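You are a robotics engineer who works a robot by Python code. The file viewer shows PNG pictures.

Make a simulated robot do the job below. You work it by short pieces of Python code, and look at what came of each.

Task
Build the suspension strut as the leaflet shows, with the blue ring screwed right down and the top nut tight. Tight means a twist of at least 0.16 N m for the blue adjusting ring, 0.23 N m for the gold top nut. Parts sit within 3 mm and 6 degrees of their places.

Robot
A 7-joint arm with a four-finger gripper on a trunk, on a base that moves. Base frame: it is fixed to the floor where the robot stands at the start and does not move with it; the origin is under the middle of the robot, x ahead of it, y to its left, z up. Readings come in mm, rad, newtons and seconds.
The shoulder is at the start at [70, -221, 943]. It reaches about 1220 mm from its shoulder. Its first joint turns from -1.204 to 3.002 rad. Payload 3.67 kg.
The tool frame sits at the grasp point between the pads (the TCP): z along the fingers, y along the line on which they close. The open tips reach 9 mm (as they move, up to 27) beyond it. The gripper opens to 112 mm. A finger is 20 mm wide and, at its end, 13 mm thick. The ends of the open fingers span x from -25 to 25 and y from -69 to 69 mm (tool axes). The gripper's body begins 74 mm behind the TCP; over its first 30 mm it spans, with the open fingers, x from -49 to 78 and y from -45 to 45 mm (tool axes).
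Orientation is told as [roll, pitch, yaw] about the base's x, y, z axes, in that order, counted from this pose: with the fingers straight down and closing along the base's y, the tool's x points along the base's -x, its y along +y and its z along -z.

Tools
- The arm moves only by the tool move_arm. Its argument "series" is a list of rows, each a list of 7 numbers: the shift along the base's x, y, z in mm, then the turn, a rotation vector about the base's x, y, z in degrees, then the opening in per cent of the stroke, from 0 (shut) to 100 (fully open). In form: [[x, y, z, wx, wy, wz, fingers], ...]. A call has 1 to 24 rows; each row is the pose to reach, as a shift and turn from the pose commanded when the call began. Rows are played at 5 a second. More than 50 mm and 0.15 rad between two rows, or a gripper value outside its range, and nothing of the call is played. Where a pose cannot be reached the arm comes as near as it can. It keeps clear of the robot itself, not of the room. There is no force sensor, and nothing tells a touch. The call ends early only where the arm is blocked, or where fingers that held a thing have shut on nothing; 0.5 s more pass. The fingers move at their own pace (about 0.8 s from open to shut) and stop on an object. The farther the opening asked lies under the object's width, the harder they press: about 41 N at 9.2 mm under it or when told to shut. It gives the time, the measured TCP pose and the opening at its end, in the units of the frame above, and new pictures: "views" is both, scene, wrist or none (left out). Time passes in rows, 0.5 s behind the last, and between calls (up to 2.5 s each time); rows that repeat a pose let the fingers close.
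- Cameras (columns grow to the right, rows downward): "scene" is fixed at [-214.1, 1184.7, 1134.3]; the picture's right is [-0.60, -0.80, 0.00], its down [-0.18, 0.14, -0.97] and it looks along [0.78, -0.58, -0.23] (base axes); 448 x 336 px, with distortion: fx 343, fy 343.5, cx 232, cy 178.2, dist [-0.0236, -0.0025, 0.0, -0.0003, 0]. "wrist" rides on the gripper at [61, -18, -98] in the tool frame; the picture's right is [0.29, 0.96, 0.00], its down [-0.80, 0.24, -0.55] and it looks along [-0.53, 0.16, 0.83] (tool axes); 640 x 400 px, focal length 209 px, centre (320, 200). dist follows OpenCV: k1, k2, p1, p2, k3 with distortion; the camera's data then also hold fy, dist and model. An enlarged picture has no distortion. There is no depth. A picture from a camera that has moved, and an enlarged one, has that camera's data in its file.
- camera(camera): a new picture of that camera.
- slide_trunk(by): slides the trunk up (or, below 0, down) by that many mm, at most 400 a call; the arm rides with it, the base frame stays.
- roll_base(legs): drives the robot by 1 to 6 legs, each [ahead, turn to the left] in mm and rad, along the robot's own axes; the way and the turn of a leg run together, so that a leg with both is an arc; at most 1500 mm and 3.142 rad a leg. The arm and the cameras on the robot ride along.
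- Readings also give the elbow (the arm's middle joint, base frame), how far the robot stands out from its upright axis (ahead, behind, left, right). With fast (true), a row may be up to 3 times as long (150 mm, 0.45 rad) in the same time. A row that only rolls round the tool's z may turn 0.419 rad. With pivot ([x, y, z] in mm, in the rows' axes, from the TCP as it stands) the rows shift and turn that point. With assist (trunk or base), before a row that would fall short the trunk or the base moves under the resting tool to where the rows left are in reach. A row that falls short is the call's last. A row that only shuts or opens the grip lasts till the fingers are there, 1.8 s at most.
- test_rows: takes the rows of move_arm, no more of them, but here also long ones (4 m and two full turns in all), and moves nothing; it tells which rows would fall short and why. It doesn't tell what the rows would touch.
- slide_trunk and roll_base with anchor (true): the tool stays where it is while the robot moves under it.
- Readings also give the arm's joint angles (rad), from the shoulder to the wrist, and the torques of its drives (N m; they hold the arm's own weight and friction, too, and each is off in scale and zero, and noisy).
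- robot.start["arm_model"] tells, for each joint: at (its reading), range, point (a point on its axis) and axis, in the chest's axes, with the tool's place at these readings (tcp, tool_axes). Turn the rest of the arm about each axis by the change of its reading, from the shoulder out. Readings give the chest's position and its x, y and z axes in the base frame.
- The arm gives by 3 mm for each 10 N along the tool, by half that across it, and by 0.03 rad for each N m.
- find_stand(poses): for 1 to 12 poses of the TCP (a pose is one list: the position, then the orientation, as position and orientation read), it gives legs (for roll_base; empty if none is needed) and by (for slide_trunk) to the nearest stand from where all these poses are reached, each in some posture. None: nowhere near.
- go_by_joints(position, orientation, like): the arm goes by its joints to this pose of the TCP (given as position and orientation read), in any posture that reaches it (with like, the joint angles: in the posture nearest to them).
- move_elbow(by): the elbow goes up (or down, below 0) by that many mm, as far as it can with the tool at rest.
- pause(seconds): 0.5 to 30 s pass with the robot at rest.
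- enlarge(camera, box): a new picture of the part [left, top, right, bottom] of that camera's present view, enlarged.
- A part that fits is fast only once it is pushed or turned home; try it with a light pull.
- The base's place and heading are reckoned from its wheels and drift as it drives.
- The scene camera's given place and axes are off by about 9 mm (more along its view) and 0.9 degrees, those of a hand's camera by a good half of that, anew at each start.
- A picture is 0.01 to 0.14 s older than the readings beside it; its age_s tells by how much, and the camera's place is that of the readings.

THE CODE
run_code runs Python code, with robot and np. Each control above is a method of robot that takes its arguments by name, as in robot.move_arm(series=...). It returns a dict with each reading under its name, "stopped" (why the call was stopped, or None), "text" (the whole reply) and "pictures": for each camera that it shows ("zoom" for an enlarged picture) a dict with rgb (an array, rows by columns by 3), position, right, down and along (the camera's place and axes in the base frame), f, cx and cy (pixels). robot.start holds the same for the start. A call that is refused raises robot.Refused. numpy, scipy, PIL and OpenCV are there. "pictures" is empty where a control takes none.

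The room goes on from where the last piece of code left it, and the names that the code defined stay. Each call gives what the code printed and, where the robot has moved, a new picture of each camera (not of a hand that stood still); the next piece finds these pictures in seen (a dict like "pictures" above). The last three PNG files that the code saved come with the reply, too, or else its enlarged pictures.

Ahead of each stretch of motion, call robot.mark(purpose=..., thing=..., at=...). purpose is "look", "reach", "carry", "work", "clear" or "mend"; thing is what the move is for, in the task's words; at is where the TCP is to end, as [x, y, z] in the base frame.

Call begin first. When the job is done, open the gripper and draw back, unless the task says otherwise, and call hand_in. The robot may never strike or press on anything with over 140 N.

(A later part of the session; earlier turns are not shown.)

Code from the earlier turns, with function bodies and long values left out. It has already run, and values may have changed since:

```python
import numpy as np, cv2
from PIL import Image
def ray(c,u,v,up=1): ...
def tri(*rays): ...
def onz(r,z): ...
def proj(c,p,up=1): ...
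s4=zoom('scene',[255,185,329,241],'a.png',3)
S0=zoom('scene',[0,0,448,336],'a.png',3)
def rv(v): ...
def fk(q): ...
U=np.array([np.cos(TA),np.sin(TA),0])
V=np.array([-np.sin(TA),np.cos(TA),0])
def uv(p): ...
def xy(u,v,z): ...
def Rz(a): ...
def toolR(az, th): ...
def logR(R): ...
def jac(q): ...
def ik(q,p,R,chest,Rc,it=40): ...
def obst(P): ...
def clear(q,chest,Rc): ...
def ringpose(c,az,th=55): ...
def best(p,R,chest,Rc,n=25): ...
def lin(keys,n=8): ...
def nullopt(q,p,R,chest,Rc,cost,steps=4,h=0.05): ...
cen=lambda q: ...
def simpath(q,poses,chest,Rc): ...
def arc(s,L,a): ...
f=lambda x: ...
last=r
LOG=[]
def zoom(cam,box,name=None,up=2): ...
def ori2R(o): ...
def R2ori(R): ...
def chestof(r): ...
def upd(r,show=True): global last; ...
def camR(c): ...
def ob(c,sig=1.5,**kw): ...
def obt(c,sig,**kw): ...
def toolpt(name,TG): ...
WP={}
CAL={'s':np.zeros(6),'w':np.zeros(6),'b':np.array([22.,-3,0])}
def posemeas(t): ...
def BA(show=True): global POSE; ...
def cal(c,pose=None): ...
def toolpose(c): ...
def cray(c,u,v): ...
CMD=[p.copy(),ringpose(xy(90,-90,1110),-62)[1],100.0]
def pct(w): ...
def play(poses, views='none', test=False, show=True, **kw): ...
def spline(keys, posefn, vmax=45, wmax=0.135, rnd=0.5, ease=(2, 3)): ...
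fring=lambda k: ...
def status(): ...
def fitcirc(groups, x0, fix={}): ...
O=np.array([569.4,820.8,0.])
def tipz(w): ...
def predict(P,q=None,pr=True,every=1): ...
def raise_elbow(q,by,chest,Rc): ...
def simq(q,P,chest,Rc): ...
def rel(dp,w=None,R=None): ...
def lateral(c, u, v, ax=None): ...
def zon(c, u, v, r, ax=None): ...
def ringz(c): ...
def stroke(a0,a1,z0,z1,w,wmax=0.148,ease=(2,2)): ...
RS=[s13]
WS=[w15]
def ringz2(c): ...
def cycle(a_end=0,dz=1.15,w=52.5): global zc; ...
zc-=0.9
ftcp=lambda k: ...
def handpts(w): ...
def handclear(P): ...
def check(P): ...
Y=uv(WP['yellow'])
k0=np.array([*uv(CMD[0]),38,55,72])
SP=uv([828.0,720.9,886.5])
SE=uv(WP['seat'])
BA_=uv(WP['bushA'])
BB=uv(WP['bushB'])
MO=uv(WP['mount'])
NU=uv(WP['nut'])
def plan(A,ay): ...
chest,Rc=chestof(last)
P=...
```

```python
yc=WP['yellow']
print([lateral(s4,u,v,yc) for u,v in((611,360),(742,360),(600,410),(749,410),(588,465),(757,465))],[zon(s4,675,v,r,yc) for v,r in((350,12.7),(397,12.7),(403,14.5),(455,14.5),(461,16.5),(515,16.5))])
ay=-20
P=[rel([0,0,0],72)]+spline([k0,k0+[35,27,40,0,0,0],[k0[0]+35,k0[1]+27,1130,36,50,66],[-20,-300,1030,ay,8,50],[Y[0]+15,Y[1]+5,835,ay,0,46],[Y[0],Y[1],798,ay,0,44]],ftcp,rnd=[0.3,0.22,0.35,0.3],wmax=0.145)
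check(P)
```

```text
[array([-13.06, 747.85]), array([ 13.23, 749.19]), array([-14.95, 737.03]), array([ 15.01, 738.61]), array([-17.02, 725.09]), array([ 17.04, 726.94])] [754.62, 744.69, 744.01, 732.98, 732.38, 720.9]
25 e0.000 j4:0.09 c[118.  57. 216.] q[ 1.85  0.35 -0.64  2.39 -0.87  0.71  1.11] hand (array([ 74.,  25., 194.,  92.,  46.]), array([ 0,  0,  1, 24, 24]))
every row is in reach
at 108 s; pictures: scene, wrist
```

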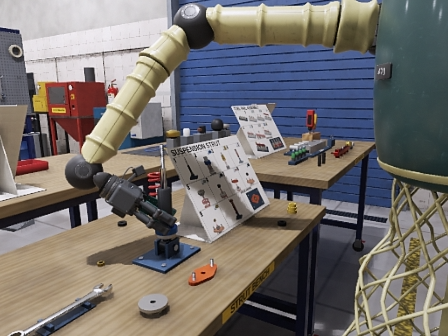

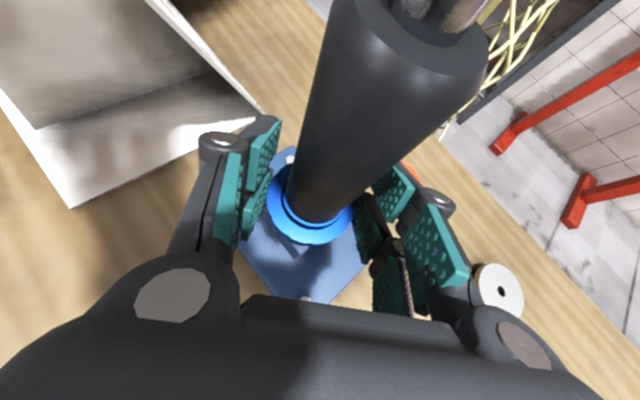

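```python
robot.mark(purpose='clear',thing='blue adjusting ring',at=P[0][0].tolist())
play(P[:1],show=False)
robot.mark(purpose='reach',thing='yellow bump stop',at=[float(yc[0]),float(yc[1]),772.5])
play(P[1:]);status()
def zoomat(cam,p,wpx,name=None):
    if cam=='scene':
        c=cal(dict(robot.start['pictures']['scene'],cam='scene'));u,v=proj(c,p);h=wpx*0.75;W_,H_=448,336;up=3
    else:
        c=cal(dict(robot.start['pictures']['wrist'],cam='wrist'),(CMD[0],CMD[1]));u,v=proj(c,p);h=wpx*0.625;W_,H_=640,400;up=2
    u=np.clip(u,wpx/2,W_-wpx/2);v=np.clip(v,h/2,H_-h/2)
    return zoom(cam,[u-wpx/2,v-h/2,u+wpx/2,v+h/2],name,up)
w16=zoomat('wrist',yc,160,'a.png');s16=zoomat('scene',yc+[0,0,15],74,'b.png');w17=zoomat('wrist',WP['bushA'],160,'c.png')
```

```text
{"joints allow a turn about the tool's z of": [3.316, -3.665]}
t 114.0 stopped None pos [612.0, 297.0, 799.0] ori [-0.001, 0.002, 0.056] grip 45.8
 q [1.937, 0.452, -0.607, 2.384, -0.791, 0.602, 0.956] tau [31.48, -7.73, -6.14, 4.82, -0.08, -0.27, 0.15] elbow [  26.87 -332.77 1434.4 ] chest [46.9, 382.1, 1292.6]
{"joints allow a turn about the tool's z of": [4.189, -4.363]}
 err [ 0.75 -0.79  1.  ] [-0.06  0.11 -0.09] clear [154.9  401.8  389.83 121.87 159.14]
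at 114 s; pictures: scene, wrist, a.png, b.png, c.png
```

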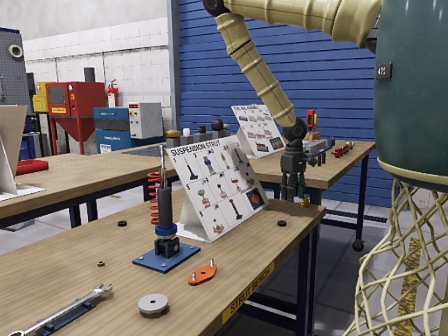

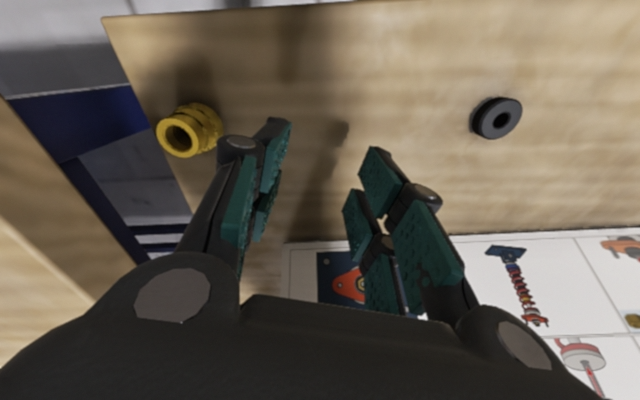

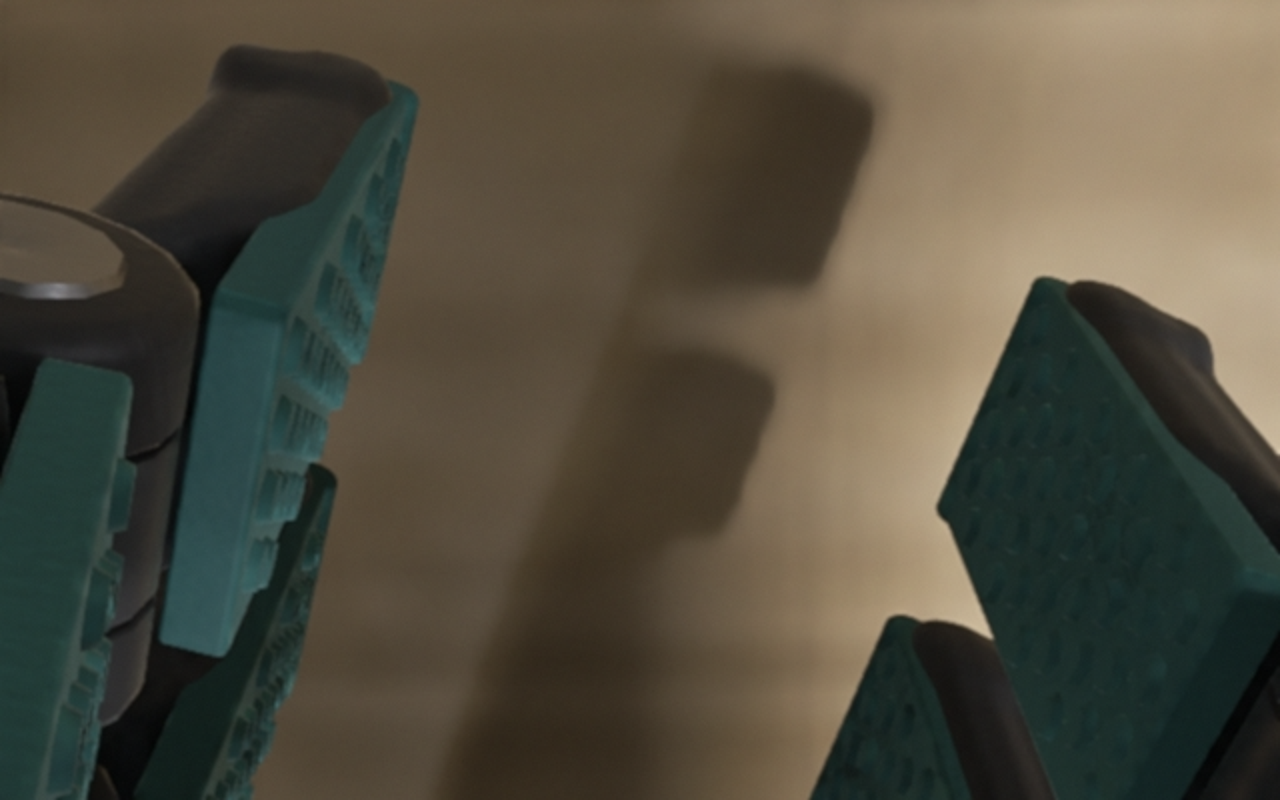

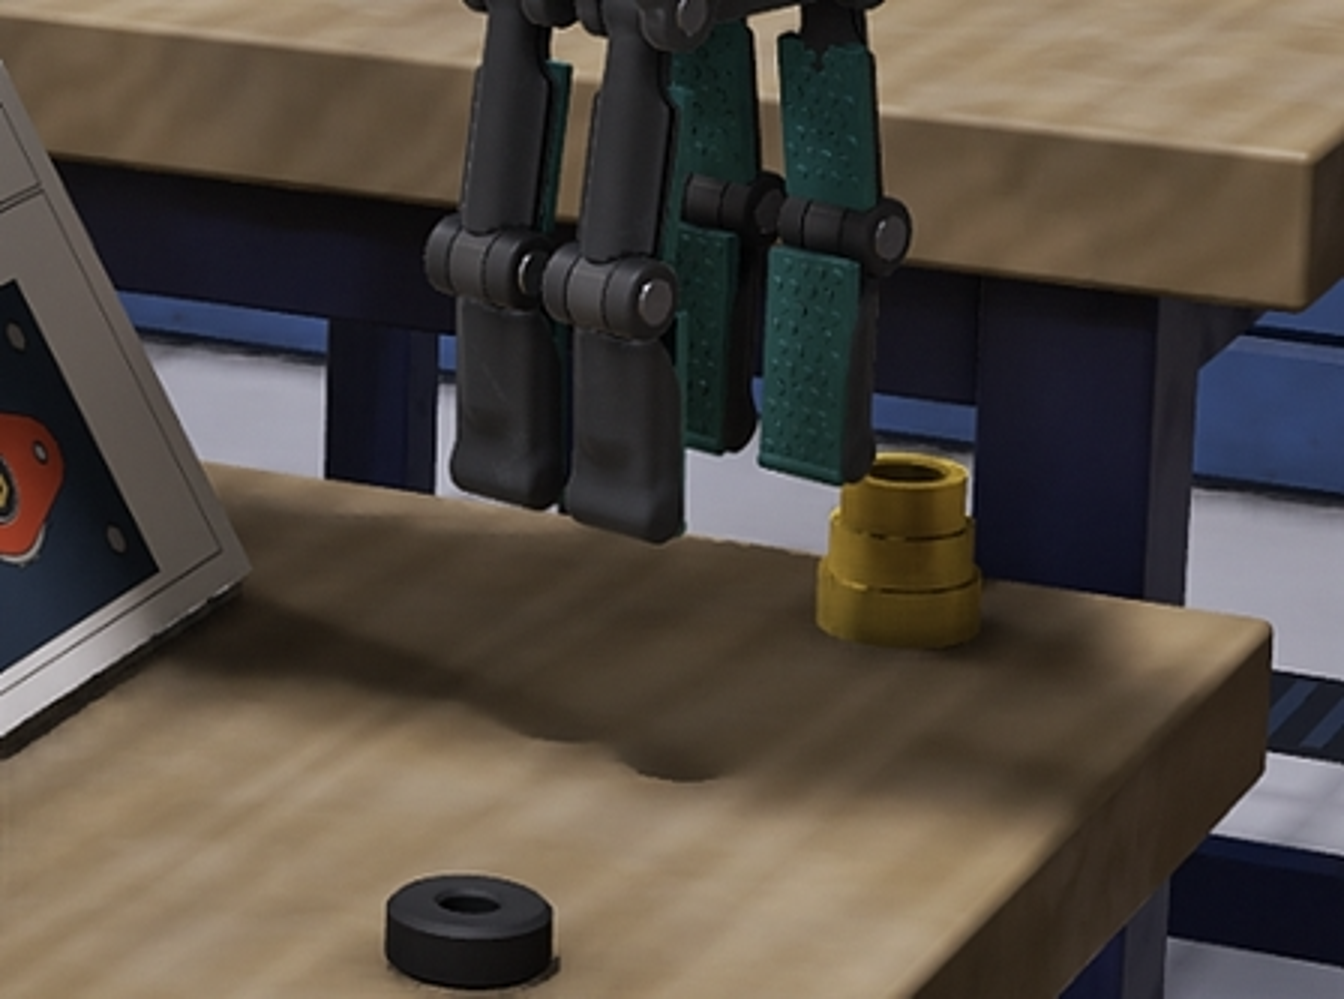

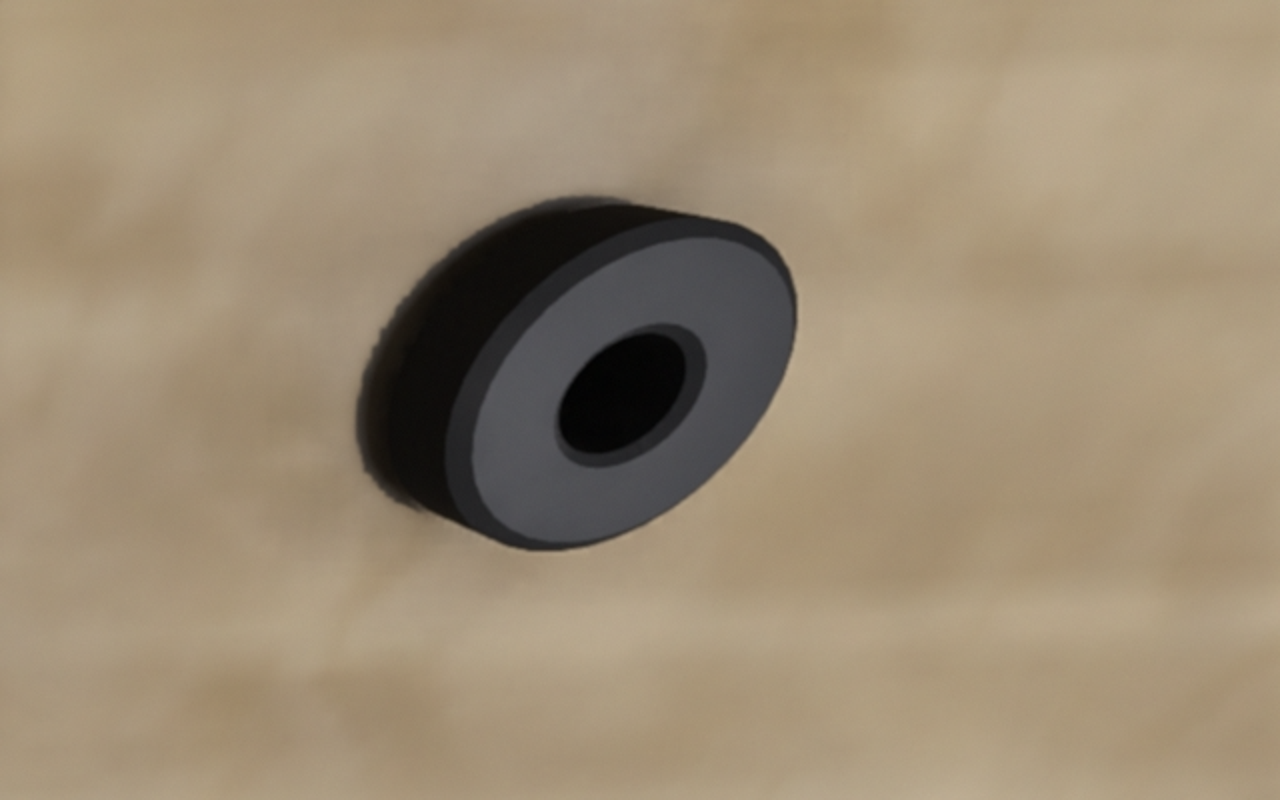

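```python
w18=zoom('wrist',[120,85,280,185],'a.png',2)
S1=zoom('scene',[0,0,448,336],None,3)
d=np.abs(S1['rgb'].astype(int)-S0['rgb'].astype(int)).max(2)
Image.fromarray(np.clip(d*4,0,255).astype(np.uint8)).resize((1344,999)).save('b.png')
s17=zoom('scene',[268,175,342,231],'c.png',3)
print(last['text']);print(LOG[-2])
```

```text
t: 114.0
position: [612.0, 297.0, 799.0]
orientation: [-0.001, 0.002, 0.056]
grip_width: 45.8
joint angles: [1.937, 0.452, -0.607, 2.384, -0.791, 0.602, 0.956]
joint torques: [31.48, -7.73, -6.14, 4.82, -0.08, -0.27, 0.15]
elbow: [725.7, 525.8, 1434.4]
joints allow a turn about the tool's z of: [4.189, -4.363]
trunk travel left (down, up): [-741.0, 99.0]
robot x, y, heading: [43.8, 382.5, 0.949]
stands out: [608.0, 280.0, 300.0, 575.0]
chest position: [46.9, 382.1, 1292.6]
chest axes: [[0.5818, 0.8134, 0.0], [-0.8134, 0.5818, 0.0006], [0.0004, -0.0003, 1.0]]
{'stopped': None, 't': 108.7, 'position': [571.7, 824.1, 831.1], 'orientation': [-0.003, 0.962, 1.067], 'grip_width': 72.4, 'joint angles': [1.681, 0.237, 0.529, 1.276, -0.525, -1.56, 0.347], 'joint torques': [55.89, 0.19, 10.78, -7.92, 0.48, -1.7, 0.11], 'elbow': [651.0, 667.6, 1317.3], "joints allow a turn about the tool's z of": [3.316, -3.665], 'trunk travel left (down, up)': [-741.0, 99.0], 'robot x, y, heading': [43.8, 382.5, 0.949], 'stands out': [910.0, 280.0, 300.0, 418.0], 'chest position': [47.5, 383.2, 1293.0], 'chest axes': [[0.582, 0.8132, -0.0001], [-0.8132, 0.582, 0.0004], [0.0004, -0.0001, 1.0]], 'cmd': [array([571.59, 824.79, 830.16]), array([[-0.28, -0.88, -0.39],
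       [-0.5 ,  0.48, -0.72],
       [ 0.82,  0.  , -0.57]]), 64.28571428571429]}
at 114 s; pictures: a.png, b.png, c.png
```

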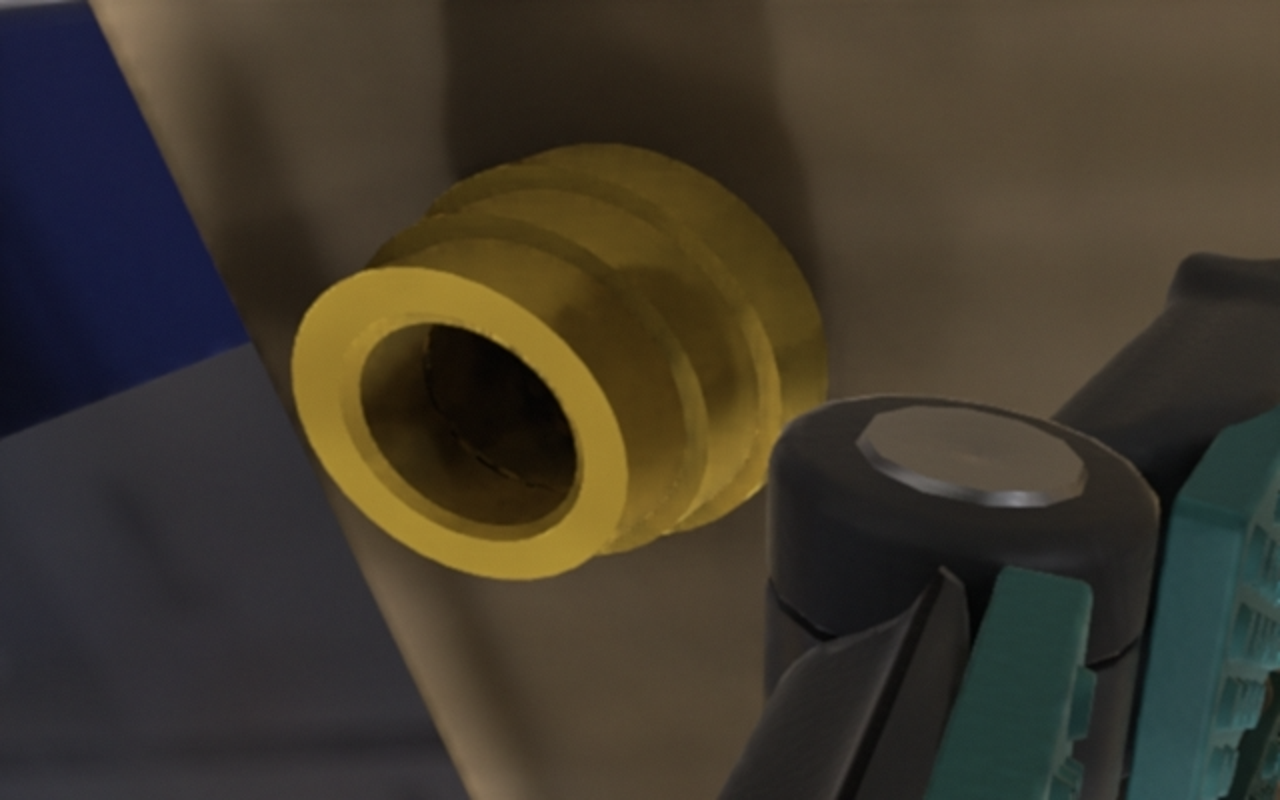

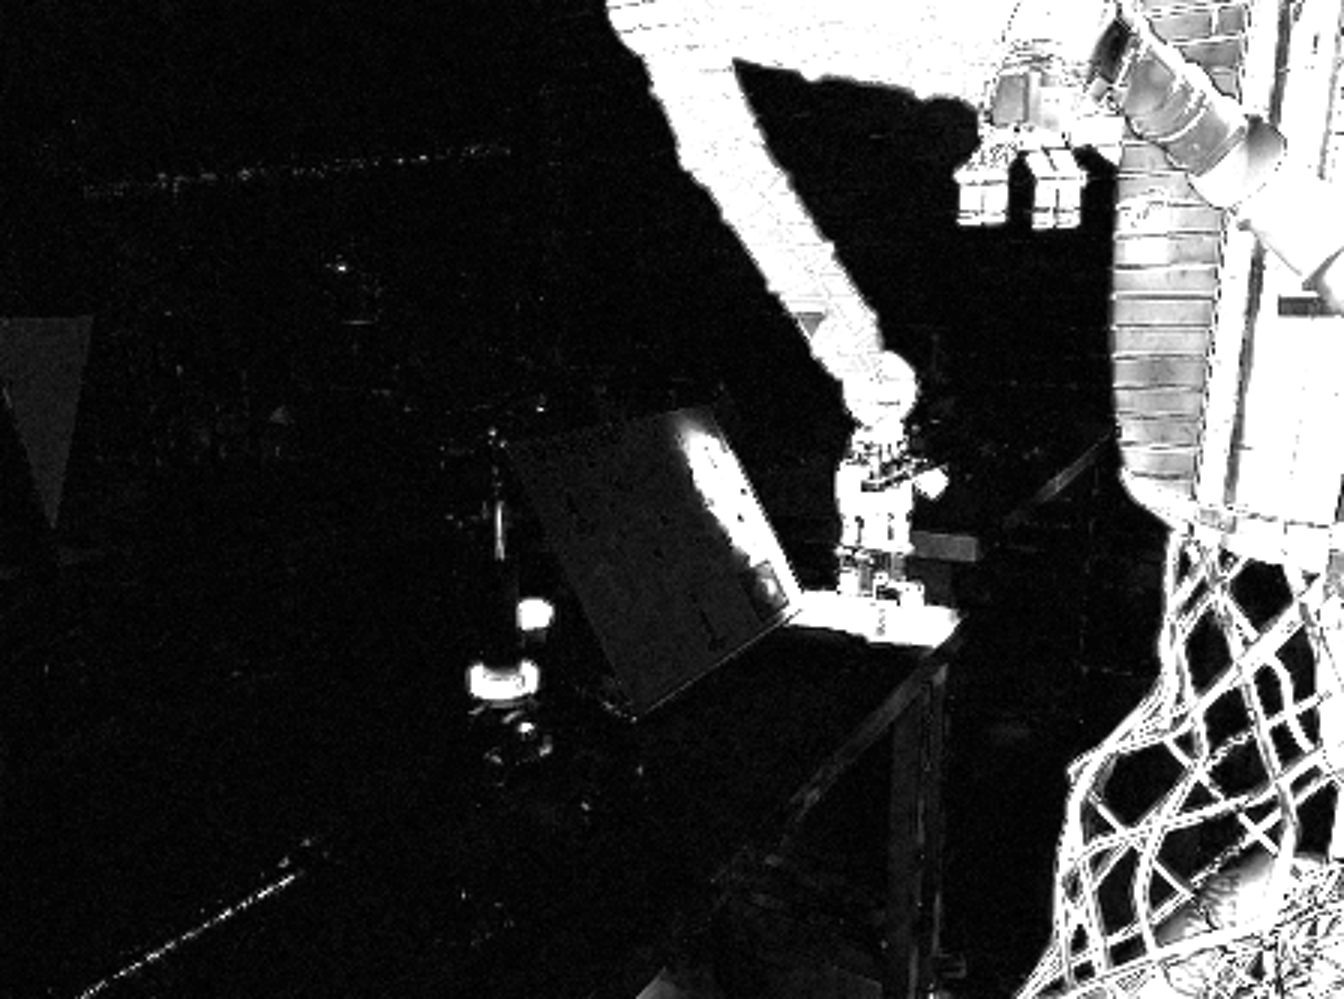

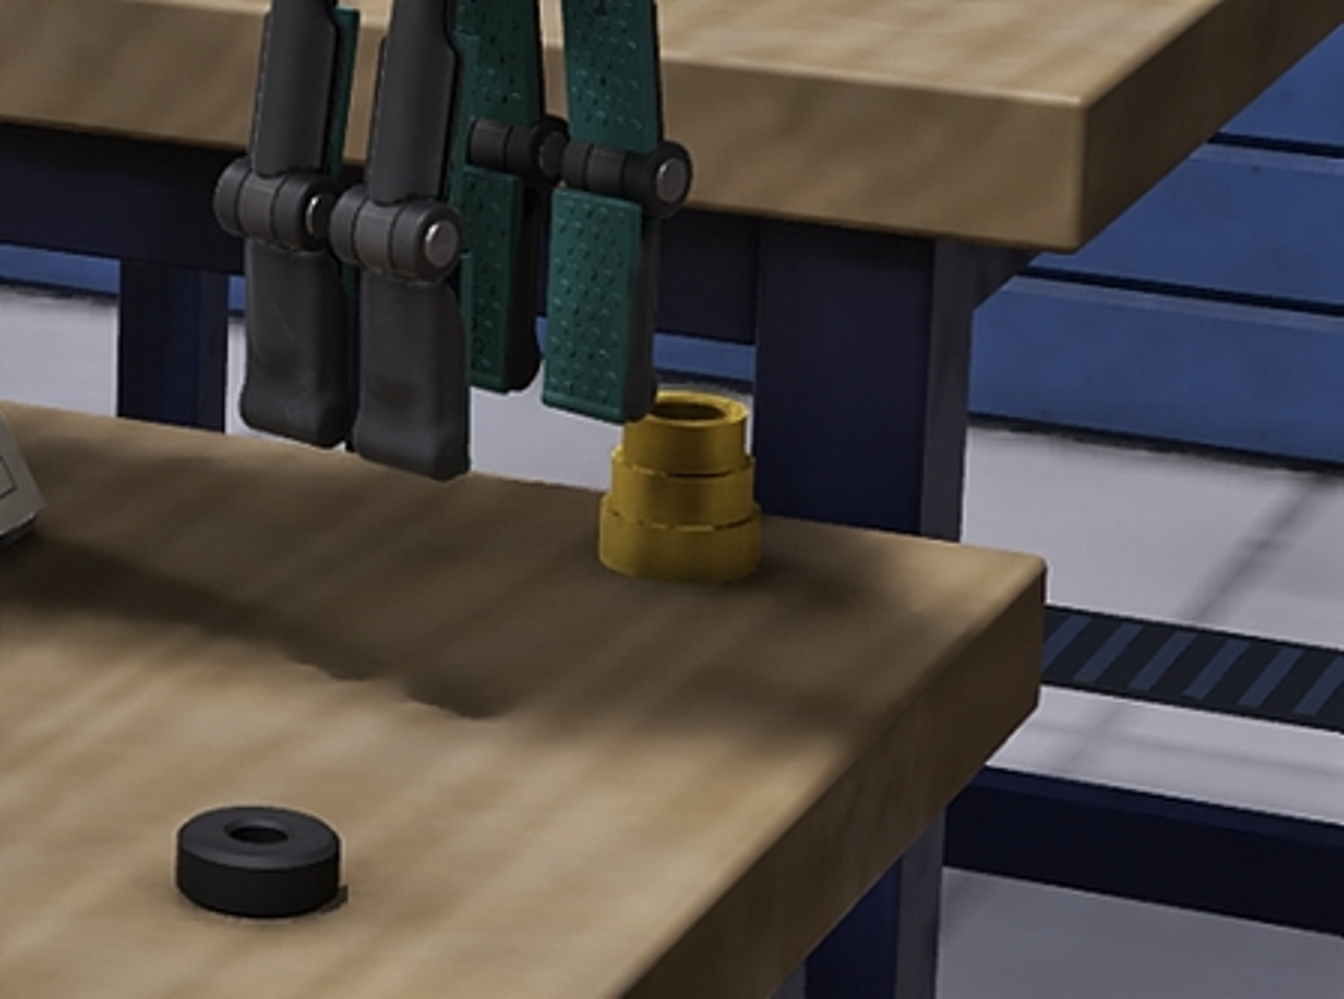

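```python
ob(w17,bushA=(631,394));obt(s16,2.0)
BA(False);print(WP['bushA'],WP['rodtop'],CAL)
fy=fitcirc([(w18,[(400,267),(291,370),(628,480),(520,580),(545,326),(365,512)],'zt','r'),(w18,[(610,143),(760,225),(829,370)],'zb','rb'),(s17,[(680,582),(620,573),(745,575)],'zb','rb'),(s17,[(748,411),(690,430),(690,392)],'zt','r')],dict(x=620,y=220,zt=755,zb=721,r=13,rb=17));print(fy,uv([fy['x'],fy['y'],0]))
W=dict(seen['wrist'],cam='wrist',t=last['t'],up=1)
for z in (825,835,845):
    print(z,'top corner',uv(onz(cray(s17,1085,97),z)),'edge',uv(onz(cray(s16,20,22),z)),'wrist top edge',uv(onz(cray(W,0,207),z)),uv(onz(cray(W,92,300),z)),'lower',uv(onz(cray(W,5,100),z-38)),uv(onz(cray(W,135,265),z-38)))
```

```text
[545.2  417.72 732.05] [ 569.4   820.65 1020.83] {'s': array([ 13.71,   6.77,  -0.52,   8.3 ,  -0.65, -10.46]), 'w': array([-5.54,  1.19,  3.18, -6.2 ,  5.57,  5.93]), 'b': array([ 12.06,  -2.23, -10.8 ])}
{'x': 629.61, 'y': 202.09, 'zt': 753.02, 'zb': 719.98, 'r': 13.19, 'rb': 17.56, 'rms': 0.21} [-189.43 -592.07    0.  ]
825 top corner [-263.55 -620.23  825.  ] edge [  26.17 -610.02  825.  ] wrist top edge [-186.54 -624.39  825.  ] [-122.44 -630.47  825.  ] lower [-221.19 -639.86  787.  ] [-106.92 -642.82  787.  ]
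835 top corner [-273.17 -579.26  835.  ] edge [   7.18 -569.37  835.  ] wrist top edge [-192.28 -605.61  835.  ] [-137.49 -610.81  835.  ] lower [-221.65 -626.31  797.  ] [-118.07 -628.99  797.  ]
845 top corner [-282.78 -538.28  845.  ] edge [ -11.82 -528.73  845.  ] wrist top edge [-198.03 -586.83  845.  ] [-152.54 -591.15  845.  ] lower [-222.11 -612.76  807.  ] [-129.23 -615.16  807.  ]
at 114 s; pictures: none, as the robot has not moved
```

```python
w19=zoom('wrist',[0,80,400,330],'a.png',2)
```

```text
at 114 s; pictures: a.png
```

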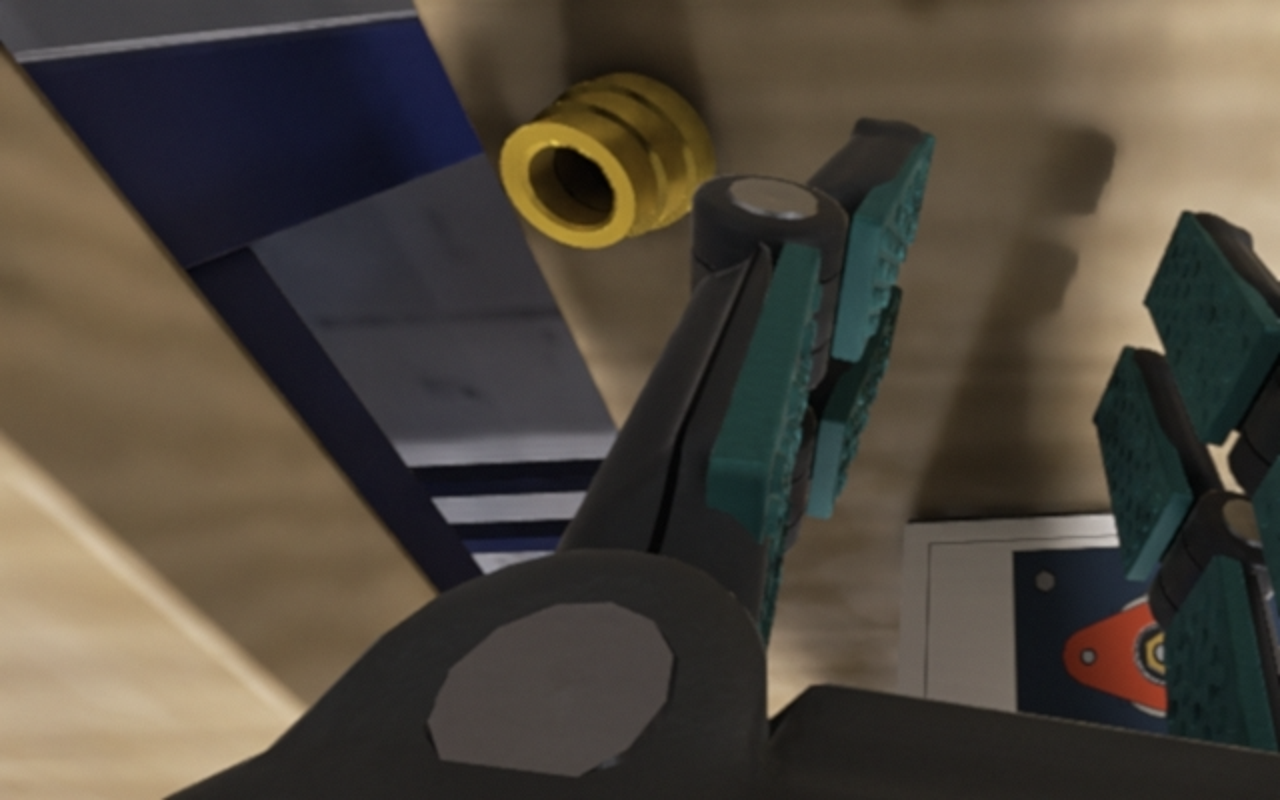

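```python
for z in (810,815,820):
    print(z,uv(onz(cray(s17,1085,97),z)),uv(onz(cray(s16,20,22),z)),'|',uv(onz(cray(w19,0,450),z)),uv(onz(cray(w19,295,712),z)))
for z in (770,775,780):
    print(z,uv(onz(cray(s17,1075,250),z)),uv(onz(cray(s16,55,160),z)),'|',uv(onz(cray(w19,20,65),z)),uv(onz(cray(w19,438,592),z)))
print('own edge',uv(onz(cray(w19,415,5),721)),uv(onz(cray(w19,615,428),721)))
```

```text
810 [-249.13 -681.69  810.  ] [  54.67 -670.98  810.  ] | [-170.  -660.1  810. ] [ -96.93 -661.89  810.  ]
815 [-253.94 -661.2   815.  ] [  45.17 -650.66  815.  ] | [-173.34 -650.26  815.  ] [-104.63 -651.94  815.  ]
820 [-258.75 -640.72  820.  ] [  35.67 -630.34  820.  ] | [-176.69 -640.42  820.  ] [-112.33 -642.    820.  ]
770 [-244.68 -699.88  770.  ] [  57.17 -697.29  770.  ] | [-220.23 -662.41  770.  ] [ -87.82 -664.76  770.  ]
775 [-249.02 -681.4   775.  ] [  48.68 -678.84  775.  ] | [-220.47 -655.66  775.  ] [ -93.4  -657.91  775.  ]
780 [-253.36 -662.91  780.  ] [  40.2  -660.39  780.  ] | [-220.71 -648.9   780.  ] [ -98.99 -651.06  780.  ]
own edge [-223.72 -630.51  721.  ] [-105.17 -633.11  721.  ]
at 114 s; pictures: none, as the robot has not moved
```

```python
def obst(P):
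    u=(P-O)@U;v=(P-O)@V;z=P[:,2]
    a=np.array([-60,726.]);b=np.array([98,987.]);d=(b-a)/np.linalg.norm(b-a)
    s=np.clip((u-a[0])*d[0]+(z-a[1])*d[1],0,np.linalg.norm(b-a))
    dl=np.sqrt((u-a[0]-s*d[0])**2+(z-a[1]-s*d[1])**2+(v-np.clip(v,-550,-125))**2)
    ds=np.sqrt(u**2+v**2+(z-np.clip(z,721,1021))**2)-5
    dsp=np.sqrt((u-SP[0])**2+(v-SP[1])**2+(z-np.clip(z,721,887))**2)-29
    dn=np.sqrt((v-np.minimum(v,-641))**2+(z-np.minimum(z,820))**2+(u-np.maximum(u,-260))**2)
    return np.stack([dl,ds,dsp,dn,z-721],1)
fy=fitcirc([(w18,[(400,267),(291,370),(628,480),(520,580),(545,326),(365,512)],'zt','r'),(w18,[(610,143),(760,225),(829,370)],'zb','rb'),(s17,[(680,582),(620,573),(745,575)],'zb','rb'),(s17,[(748,411),(690,430),(690,392)],'zt','r')],dict(x=620,y=220,zt=755,zb=721,r=13,rb=17),fix=dict(zt=754,zb=720.8));print(fy)
Y2=uv([fy['x'],fy['y'],754.3])
k0=np.array([*uv(CMD[0]),-20,0,44])
P=spline([k0,[Y2[0]+5,Y2[1]+32,802,58,0,42],[Y2[0],Y2[1],792,90,0,40]],ftcp,wmax=0.148,ease=(1,2))
check(P);hc=handclear(P)[0]
assert hc[3]>15
robot.mark(purpose='reach',thing='yellow bump stop',at=[fy['x'],fy['y'],772.5])
play(P);status()
yc=xy(*Y2)
w20=zoomat('wrist',yc,160,'a.png');s20=zoomat('scene',yc+[0,0,15],74,'b.png')
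```

```text
{'x': 629.04, 'y': 202.76, 'r': 13.06, 'rb': 17.43, 'rms': 0.42}
14 e0.000 j4:0.13 c[147. 192. 265.] q[ 1.45  0.19 -0.89  2.32 -1.    1.2  -0.55] hand (array([ 91., 480., 390.,  25.,  44.]), array([ 0,  0,  0, 13, 13]))
every row is in reach
t 117.5 stopped None pos [629.8, 201.8, 791.5] ori [0.005, -0.002, 1.98] grip 39.5
 q [1.452, 0.199, -0.885, 2.314, -1.009, 1.189, -0.553] tau [32.79, 3.03, -12.86, 7.2, -0.06, -0.24, 0.15] elbow [  16.3  -203.33 1211.2 ] chest [47.8, 382.6, 1292.7]
{"joints allow a turn about the tool's z of": [5.934, -3.142]}
 err [ 0.76 -0.96 -0.5 ] [-0.01  0.31  0.15] clear [146.8  198.31 266.93  68.82 157.28]
at 118 s; pictures: scene, wrist, a.png, b.png
```

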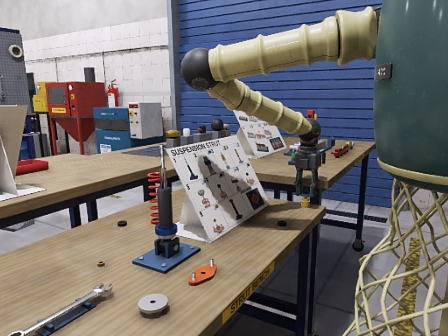

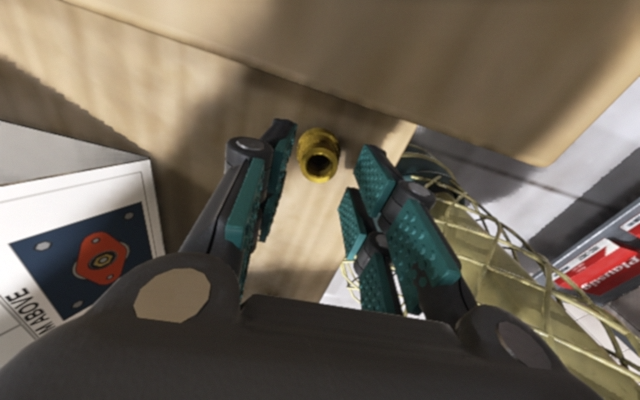

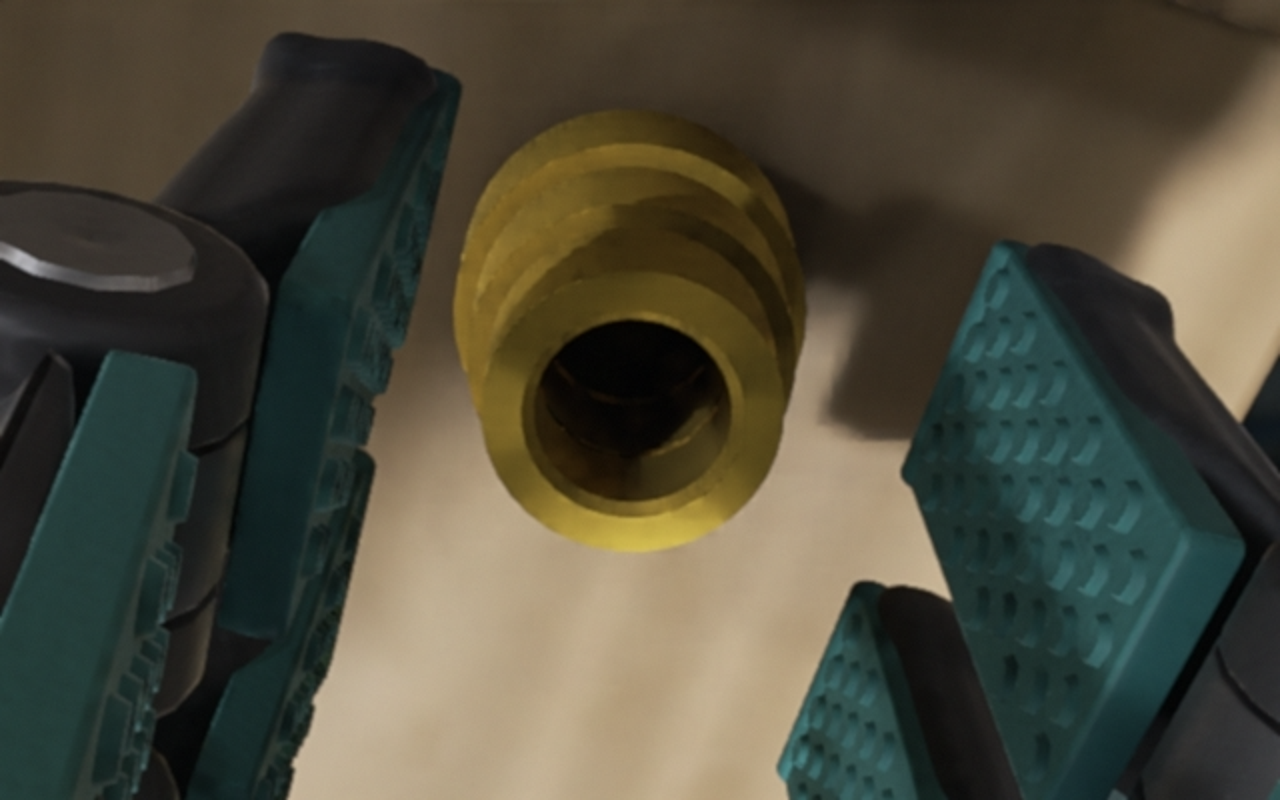

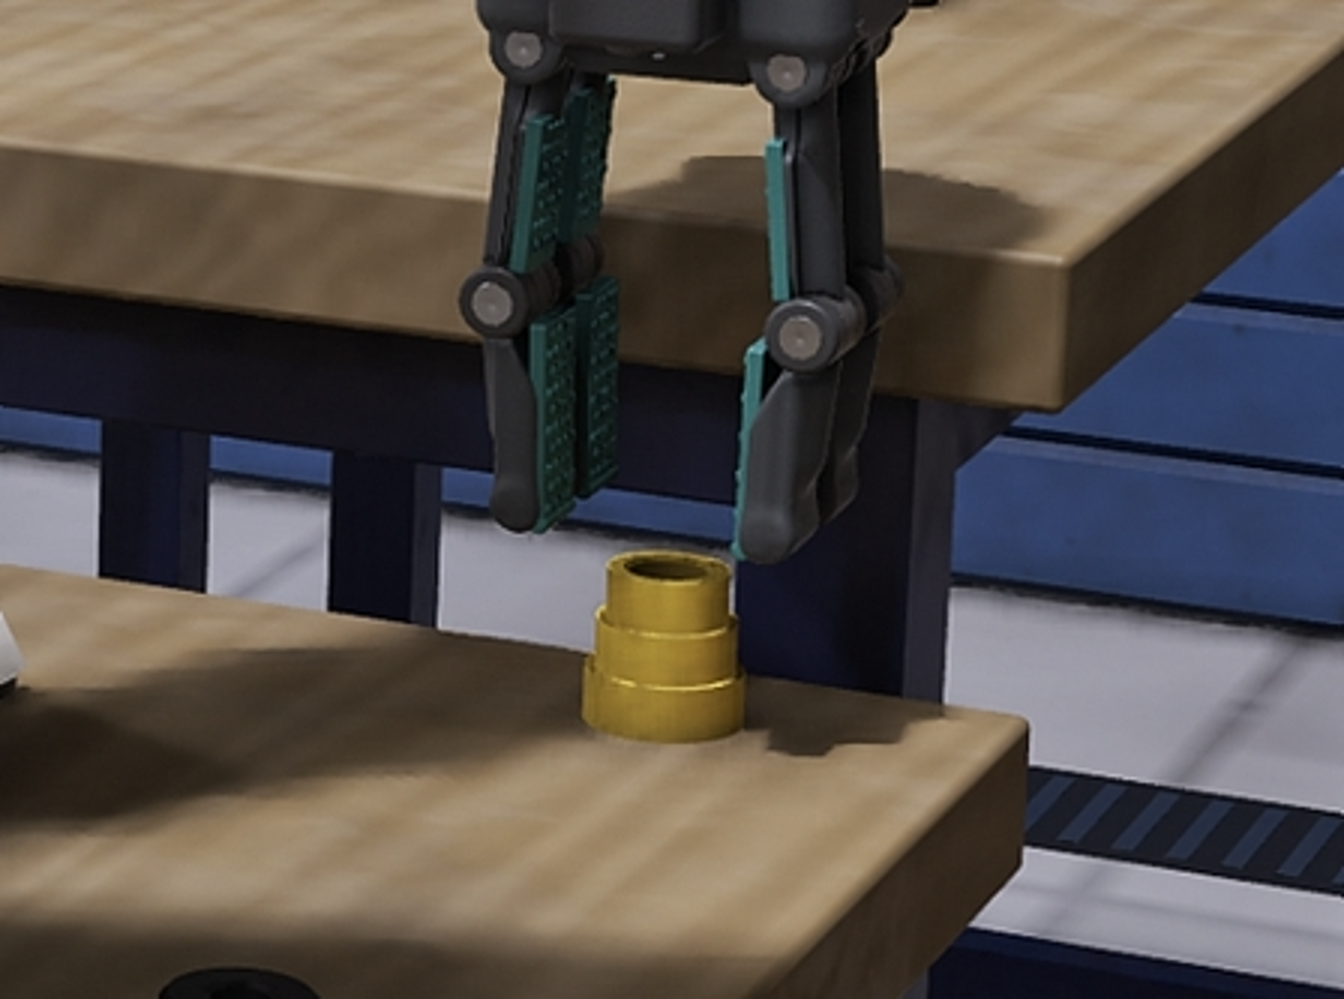

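```python
gy=[(w20,[(635,551),(482,415),(784,412),(640,272),(527,510),(742,510)],'zt','r'),(w20,[(630,109),(520,150),(735,150)],'zb','rb'),(s20,[(665,742),(605,734),(725,736)],'zb','rb'),(s20,[(606,567),(733,569),(670,586),(670,549)],'zt','r')]
print(fitcirc(gy,dict(x=620,y=220,zt=755,zb=721,r=13,rb=17)))
fy=fitcirc(gy[:2],dict(x=620,y=220,zt=755,zb=721,r=13,rb=17),fix=dict(zt=753.8,zb=720.5));print(fy)
tp,tR=toolpose(w20);tip=tp+tR@[0,0,27];print(tip,tp-CMD[0])
d=np.array([fy['x'],fy['y']])-tip[:2];print(d)
assert np.abs(d).max()<3
dz=745.6-tip[2]
play([rel([*d*.6,dz*.5],36),rel([*d,dz*.9],33),rel([*d,dz],30),rel([*d,dz],19)]);status()
w21=zoomat('wrist',yc,160,'a.png');s21=zoomat('scene',yc+[0,0,15],74,'b.png')
```

```text
{'x': 628.64, 'y': 202.82, 'zt': 754.01, 'zb': 720.01, 'r': 13.07, 'rb': 16.83, 'rms': 0.26}
{'x': 628.42, 'y': 202.85, 'r': 12.93, 'rb': 17.08, 'rms': 0.12}
[629.06 201.67 764.14] [ 0.15 -1.06 -0.86]
[-0.64  1.18]
t 118.9 stopped None pos [628.9, 202.9, 773.2] ori [0.0, 0.004, 1.979] grip 23.3
 q [1.429, 0.199, -0.85, 2.295, -0.97, 1.175, -0.555] tau [32.68, 3.26, -13.27, 6.93, -0.22, -0.29, 0.11] elbow [  13.14 -200.55 1195.7 ] chest [47.7, 382.6, 1292.7]
{"joints allow a turn about the tool's z of": [5.934, -3.142]}
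 err [ 0.5  -1.04 -0.26] [-0.21 -0.09  0.09] clear [137.48 190.23 257.34  53.61 138.85]
at 119 s; pictures: scene, wrist, a.png, b.png
```

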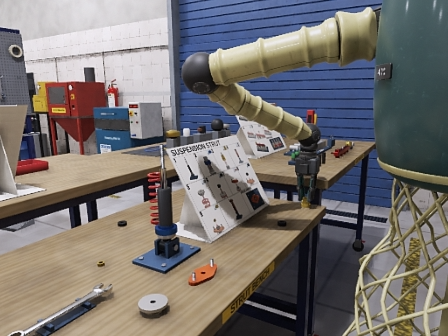

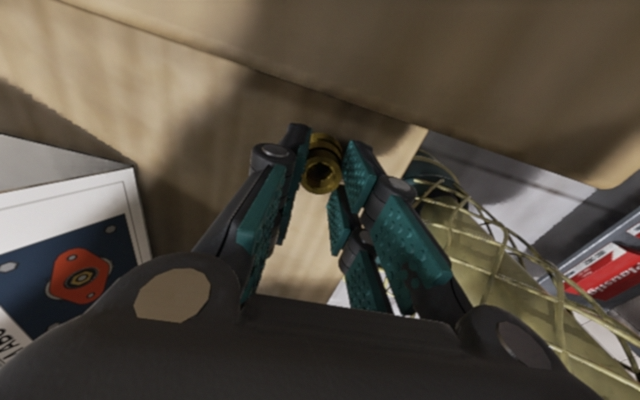

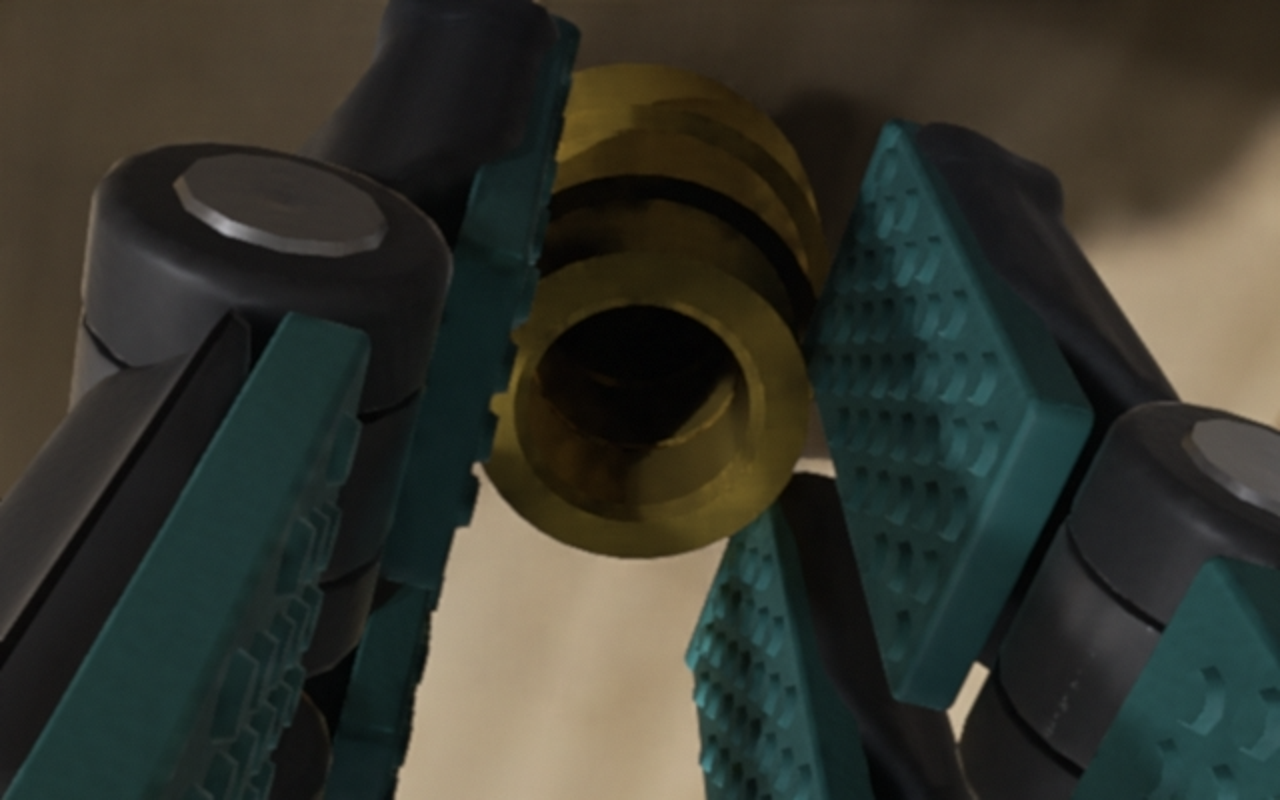

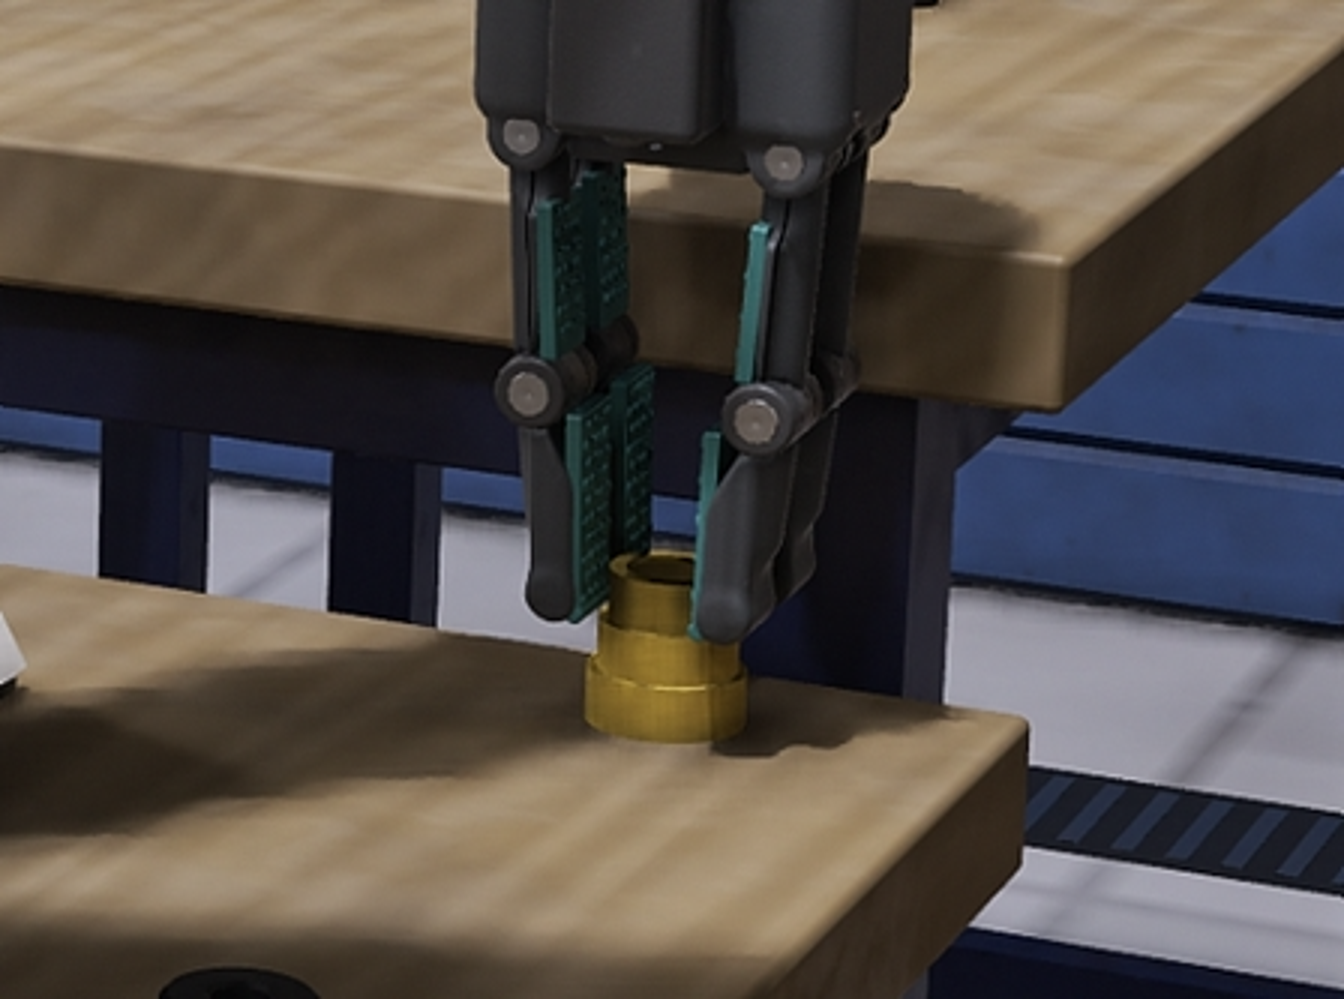

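```python
k0=np.array([*uv(CMD[0]),90,0,19])
P=spline([k0,k0+[12,20,70,0,0,0],[-10,-280,1105,118,0,19],[0,0,1110,131,0,19],[0,0,1080,131,0,19]],ftcp,rnd=[0.3,0.4,0.3]);check(P)
chest,Rc=chestof(last);q=simq(np.array(last['joint angles']),P,chest,Rc)[0]
for nm,keys in plan(131,50)[2:]:
    PP=spline(keys,ftcp,rnd=0.3);q,s=simq(q,PP,chest,Rc);print('  ',nm,s)
q=np.array(last['joint angles'])
for p,R,g in P:
    qn,e=ik(q,p,R,chest,Rc);print(uv(p).round(),qn,np.abs(qn-q).max().round(2));q=qn
```

```text
19 e0.000 j2:0.00 c[152. 141. 274.] q[ 2.52 -0.39 -0.18  2.03 -2.4   0.66  0.85] hand (array([112.,  29., 230.,  32.,  47.]), array([ 0, 18, 12,  0,  0]))
every row is in reach
   toS e0.000 j2:0.02 c[65. 45. 71.] q[ 2.1   0.06 -0.37  1.7  -2.51  0.51  0.59]
   S e0.000 j2:0.00 c[75. 46. 93.] q[ 2.37 -0.32 -0.13  2.01 -2.39  0.47  0.84]
   toSe e0.040 j2:0.00 c[174.  67. 300.] q[ 1.96 -0.4   0.12  1.72 -2.86  0.21  1.54]
   Se e0.038 j2:0.00 c[170.  61. 296.] q[ 2.41 -0.15  0.    2.02 -2.86  0.4   1.24]
   toA e0.000 j5:0.00 c[140.  82. 275.] q[ 1.95  0.85 -0.06  2.39 -2.73 -0.6   1.64]
   A e0.000 j5:0.00 c[147.  71. 283.] q[ 2.42 -0.19 -0.03  2.02 -2.76  0.43  1.15]
   toM e0.000 j2:0.00 c[174.  87. 317.] q[ 1.96 -0.25  0.14  1.99 -2.34 -0.06  1.6 ]
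   M e0.000 j2:0.00 c[181.  81. 309.] q[ 2.44 -0.28 -0.09  2.02 -2.54  0.49  1.68]
   toB e0.000 j5:0.00 c[ 91. 103.  46.] q[ 1.77  0.13 -0.2   1.23 -2.83  0.57  0.96]
   B e0.000 j5:0.00 c[103.  91.  47.] q[ 2.46 -0.21 -0.04  2.02 -2.7   0.47  1.1 ]
   toN e0.000 j2:0.13 c[184.  68. 248.] q[ 1.81 -0.25 -0.14  1.36 -2.71  0.49  1.22]
   N e0.000 j2:0.12 c[189.  77. 248.] q[ 2.48 -0.22 -0.05  2.02 -2.7   0.49  1.1 ]
[-186. -584.  795.] [ 1.47  0.18 -0.88  2.33 -1.    1.18 -0.55] 0.04
[-177. -569.  836.] [ 1.54  0.14 -0.94  2.38 -1.07  1.18 -0.52] 0.07
[-161. -541.  867.] [ 1.61  0.06 -0.99  2.42 -1.13  1.17 -0.5 ] 0.08
[-144. -511.  896.] [ 1.68 -0.03 -1.02  2.45 -1.2   1.15 -0.46] 0.09
[-126. -481.  924.] [ 1.74 -0.12 -1.04  2.46 -1.27  1.13 -0.4 ] 0.09
[-108. -450.  952.] [ 1.8  -0.21 -1.06  2.47 -1.35  1.11 -0.34] 0.09
[ -91. -420.  979.] [ 1.86 -0.3  -1.08  2.46 -1.43  1.1  -0.27] 0.09
[ -73. -389. 1007.] [ 1.91 -0.38 -1.1   2.44 -1.52  1.11 -0.19] 0.09
[ -56. -357. 1033.] [ 2.08 -0.39 -0.99  2.42 -1.64  0.99 -0.11] 0.17
[ -41. -322. 1057.] [ 2.24 -0.4  -0.88  2.39 -1.78  0.88  0.01] 0.15
[ -27. -285. 1078.] [ 2.35 -0.4  -0.77  2.35 -1.9   0.82  0.14] 0.13
[ -16. -244. 1094.] [ 2.44 -0.4  -0.66  2.3  -2.02  0.78  0.27] 0.13
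[  -9. -201. 1104.] [ 2.5  -0.4  -0.56  2.26 -2.11  0.75  0.4 ] 0.13
[  -6. -157. 1107.] [ 2.54 -0.4  -0.46  2.22 -2.19  0.72  0.52] 0.12
[  -4. -112. 1108.] [ 2.56 -0.4  -0.37  2.17 -2.26  0.71  0.62] 0.11
[  -2.  -67. 1109.] [ 2.57 -0.4  -0.29  2.12 -2.33  0.7   0.73] 0.11
[  -1.  -22. 1107.] [ 2.57 -0.4  -0.22  2.06 -2.4   0.7   0.83] 0.1
[   0.    0. 1095.] [ 2.55 -0.4  -0.18  2.02 -2.41  0.68  0.86] 0.03
[   0.    0. 1080.] [ 2.52 -0.39 -0.18  2.03 -2.4   0.66  0.85] 0.03
at 119 s; pictures: scene, wrist
```

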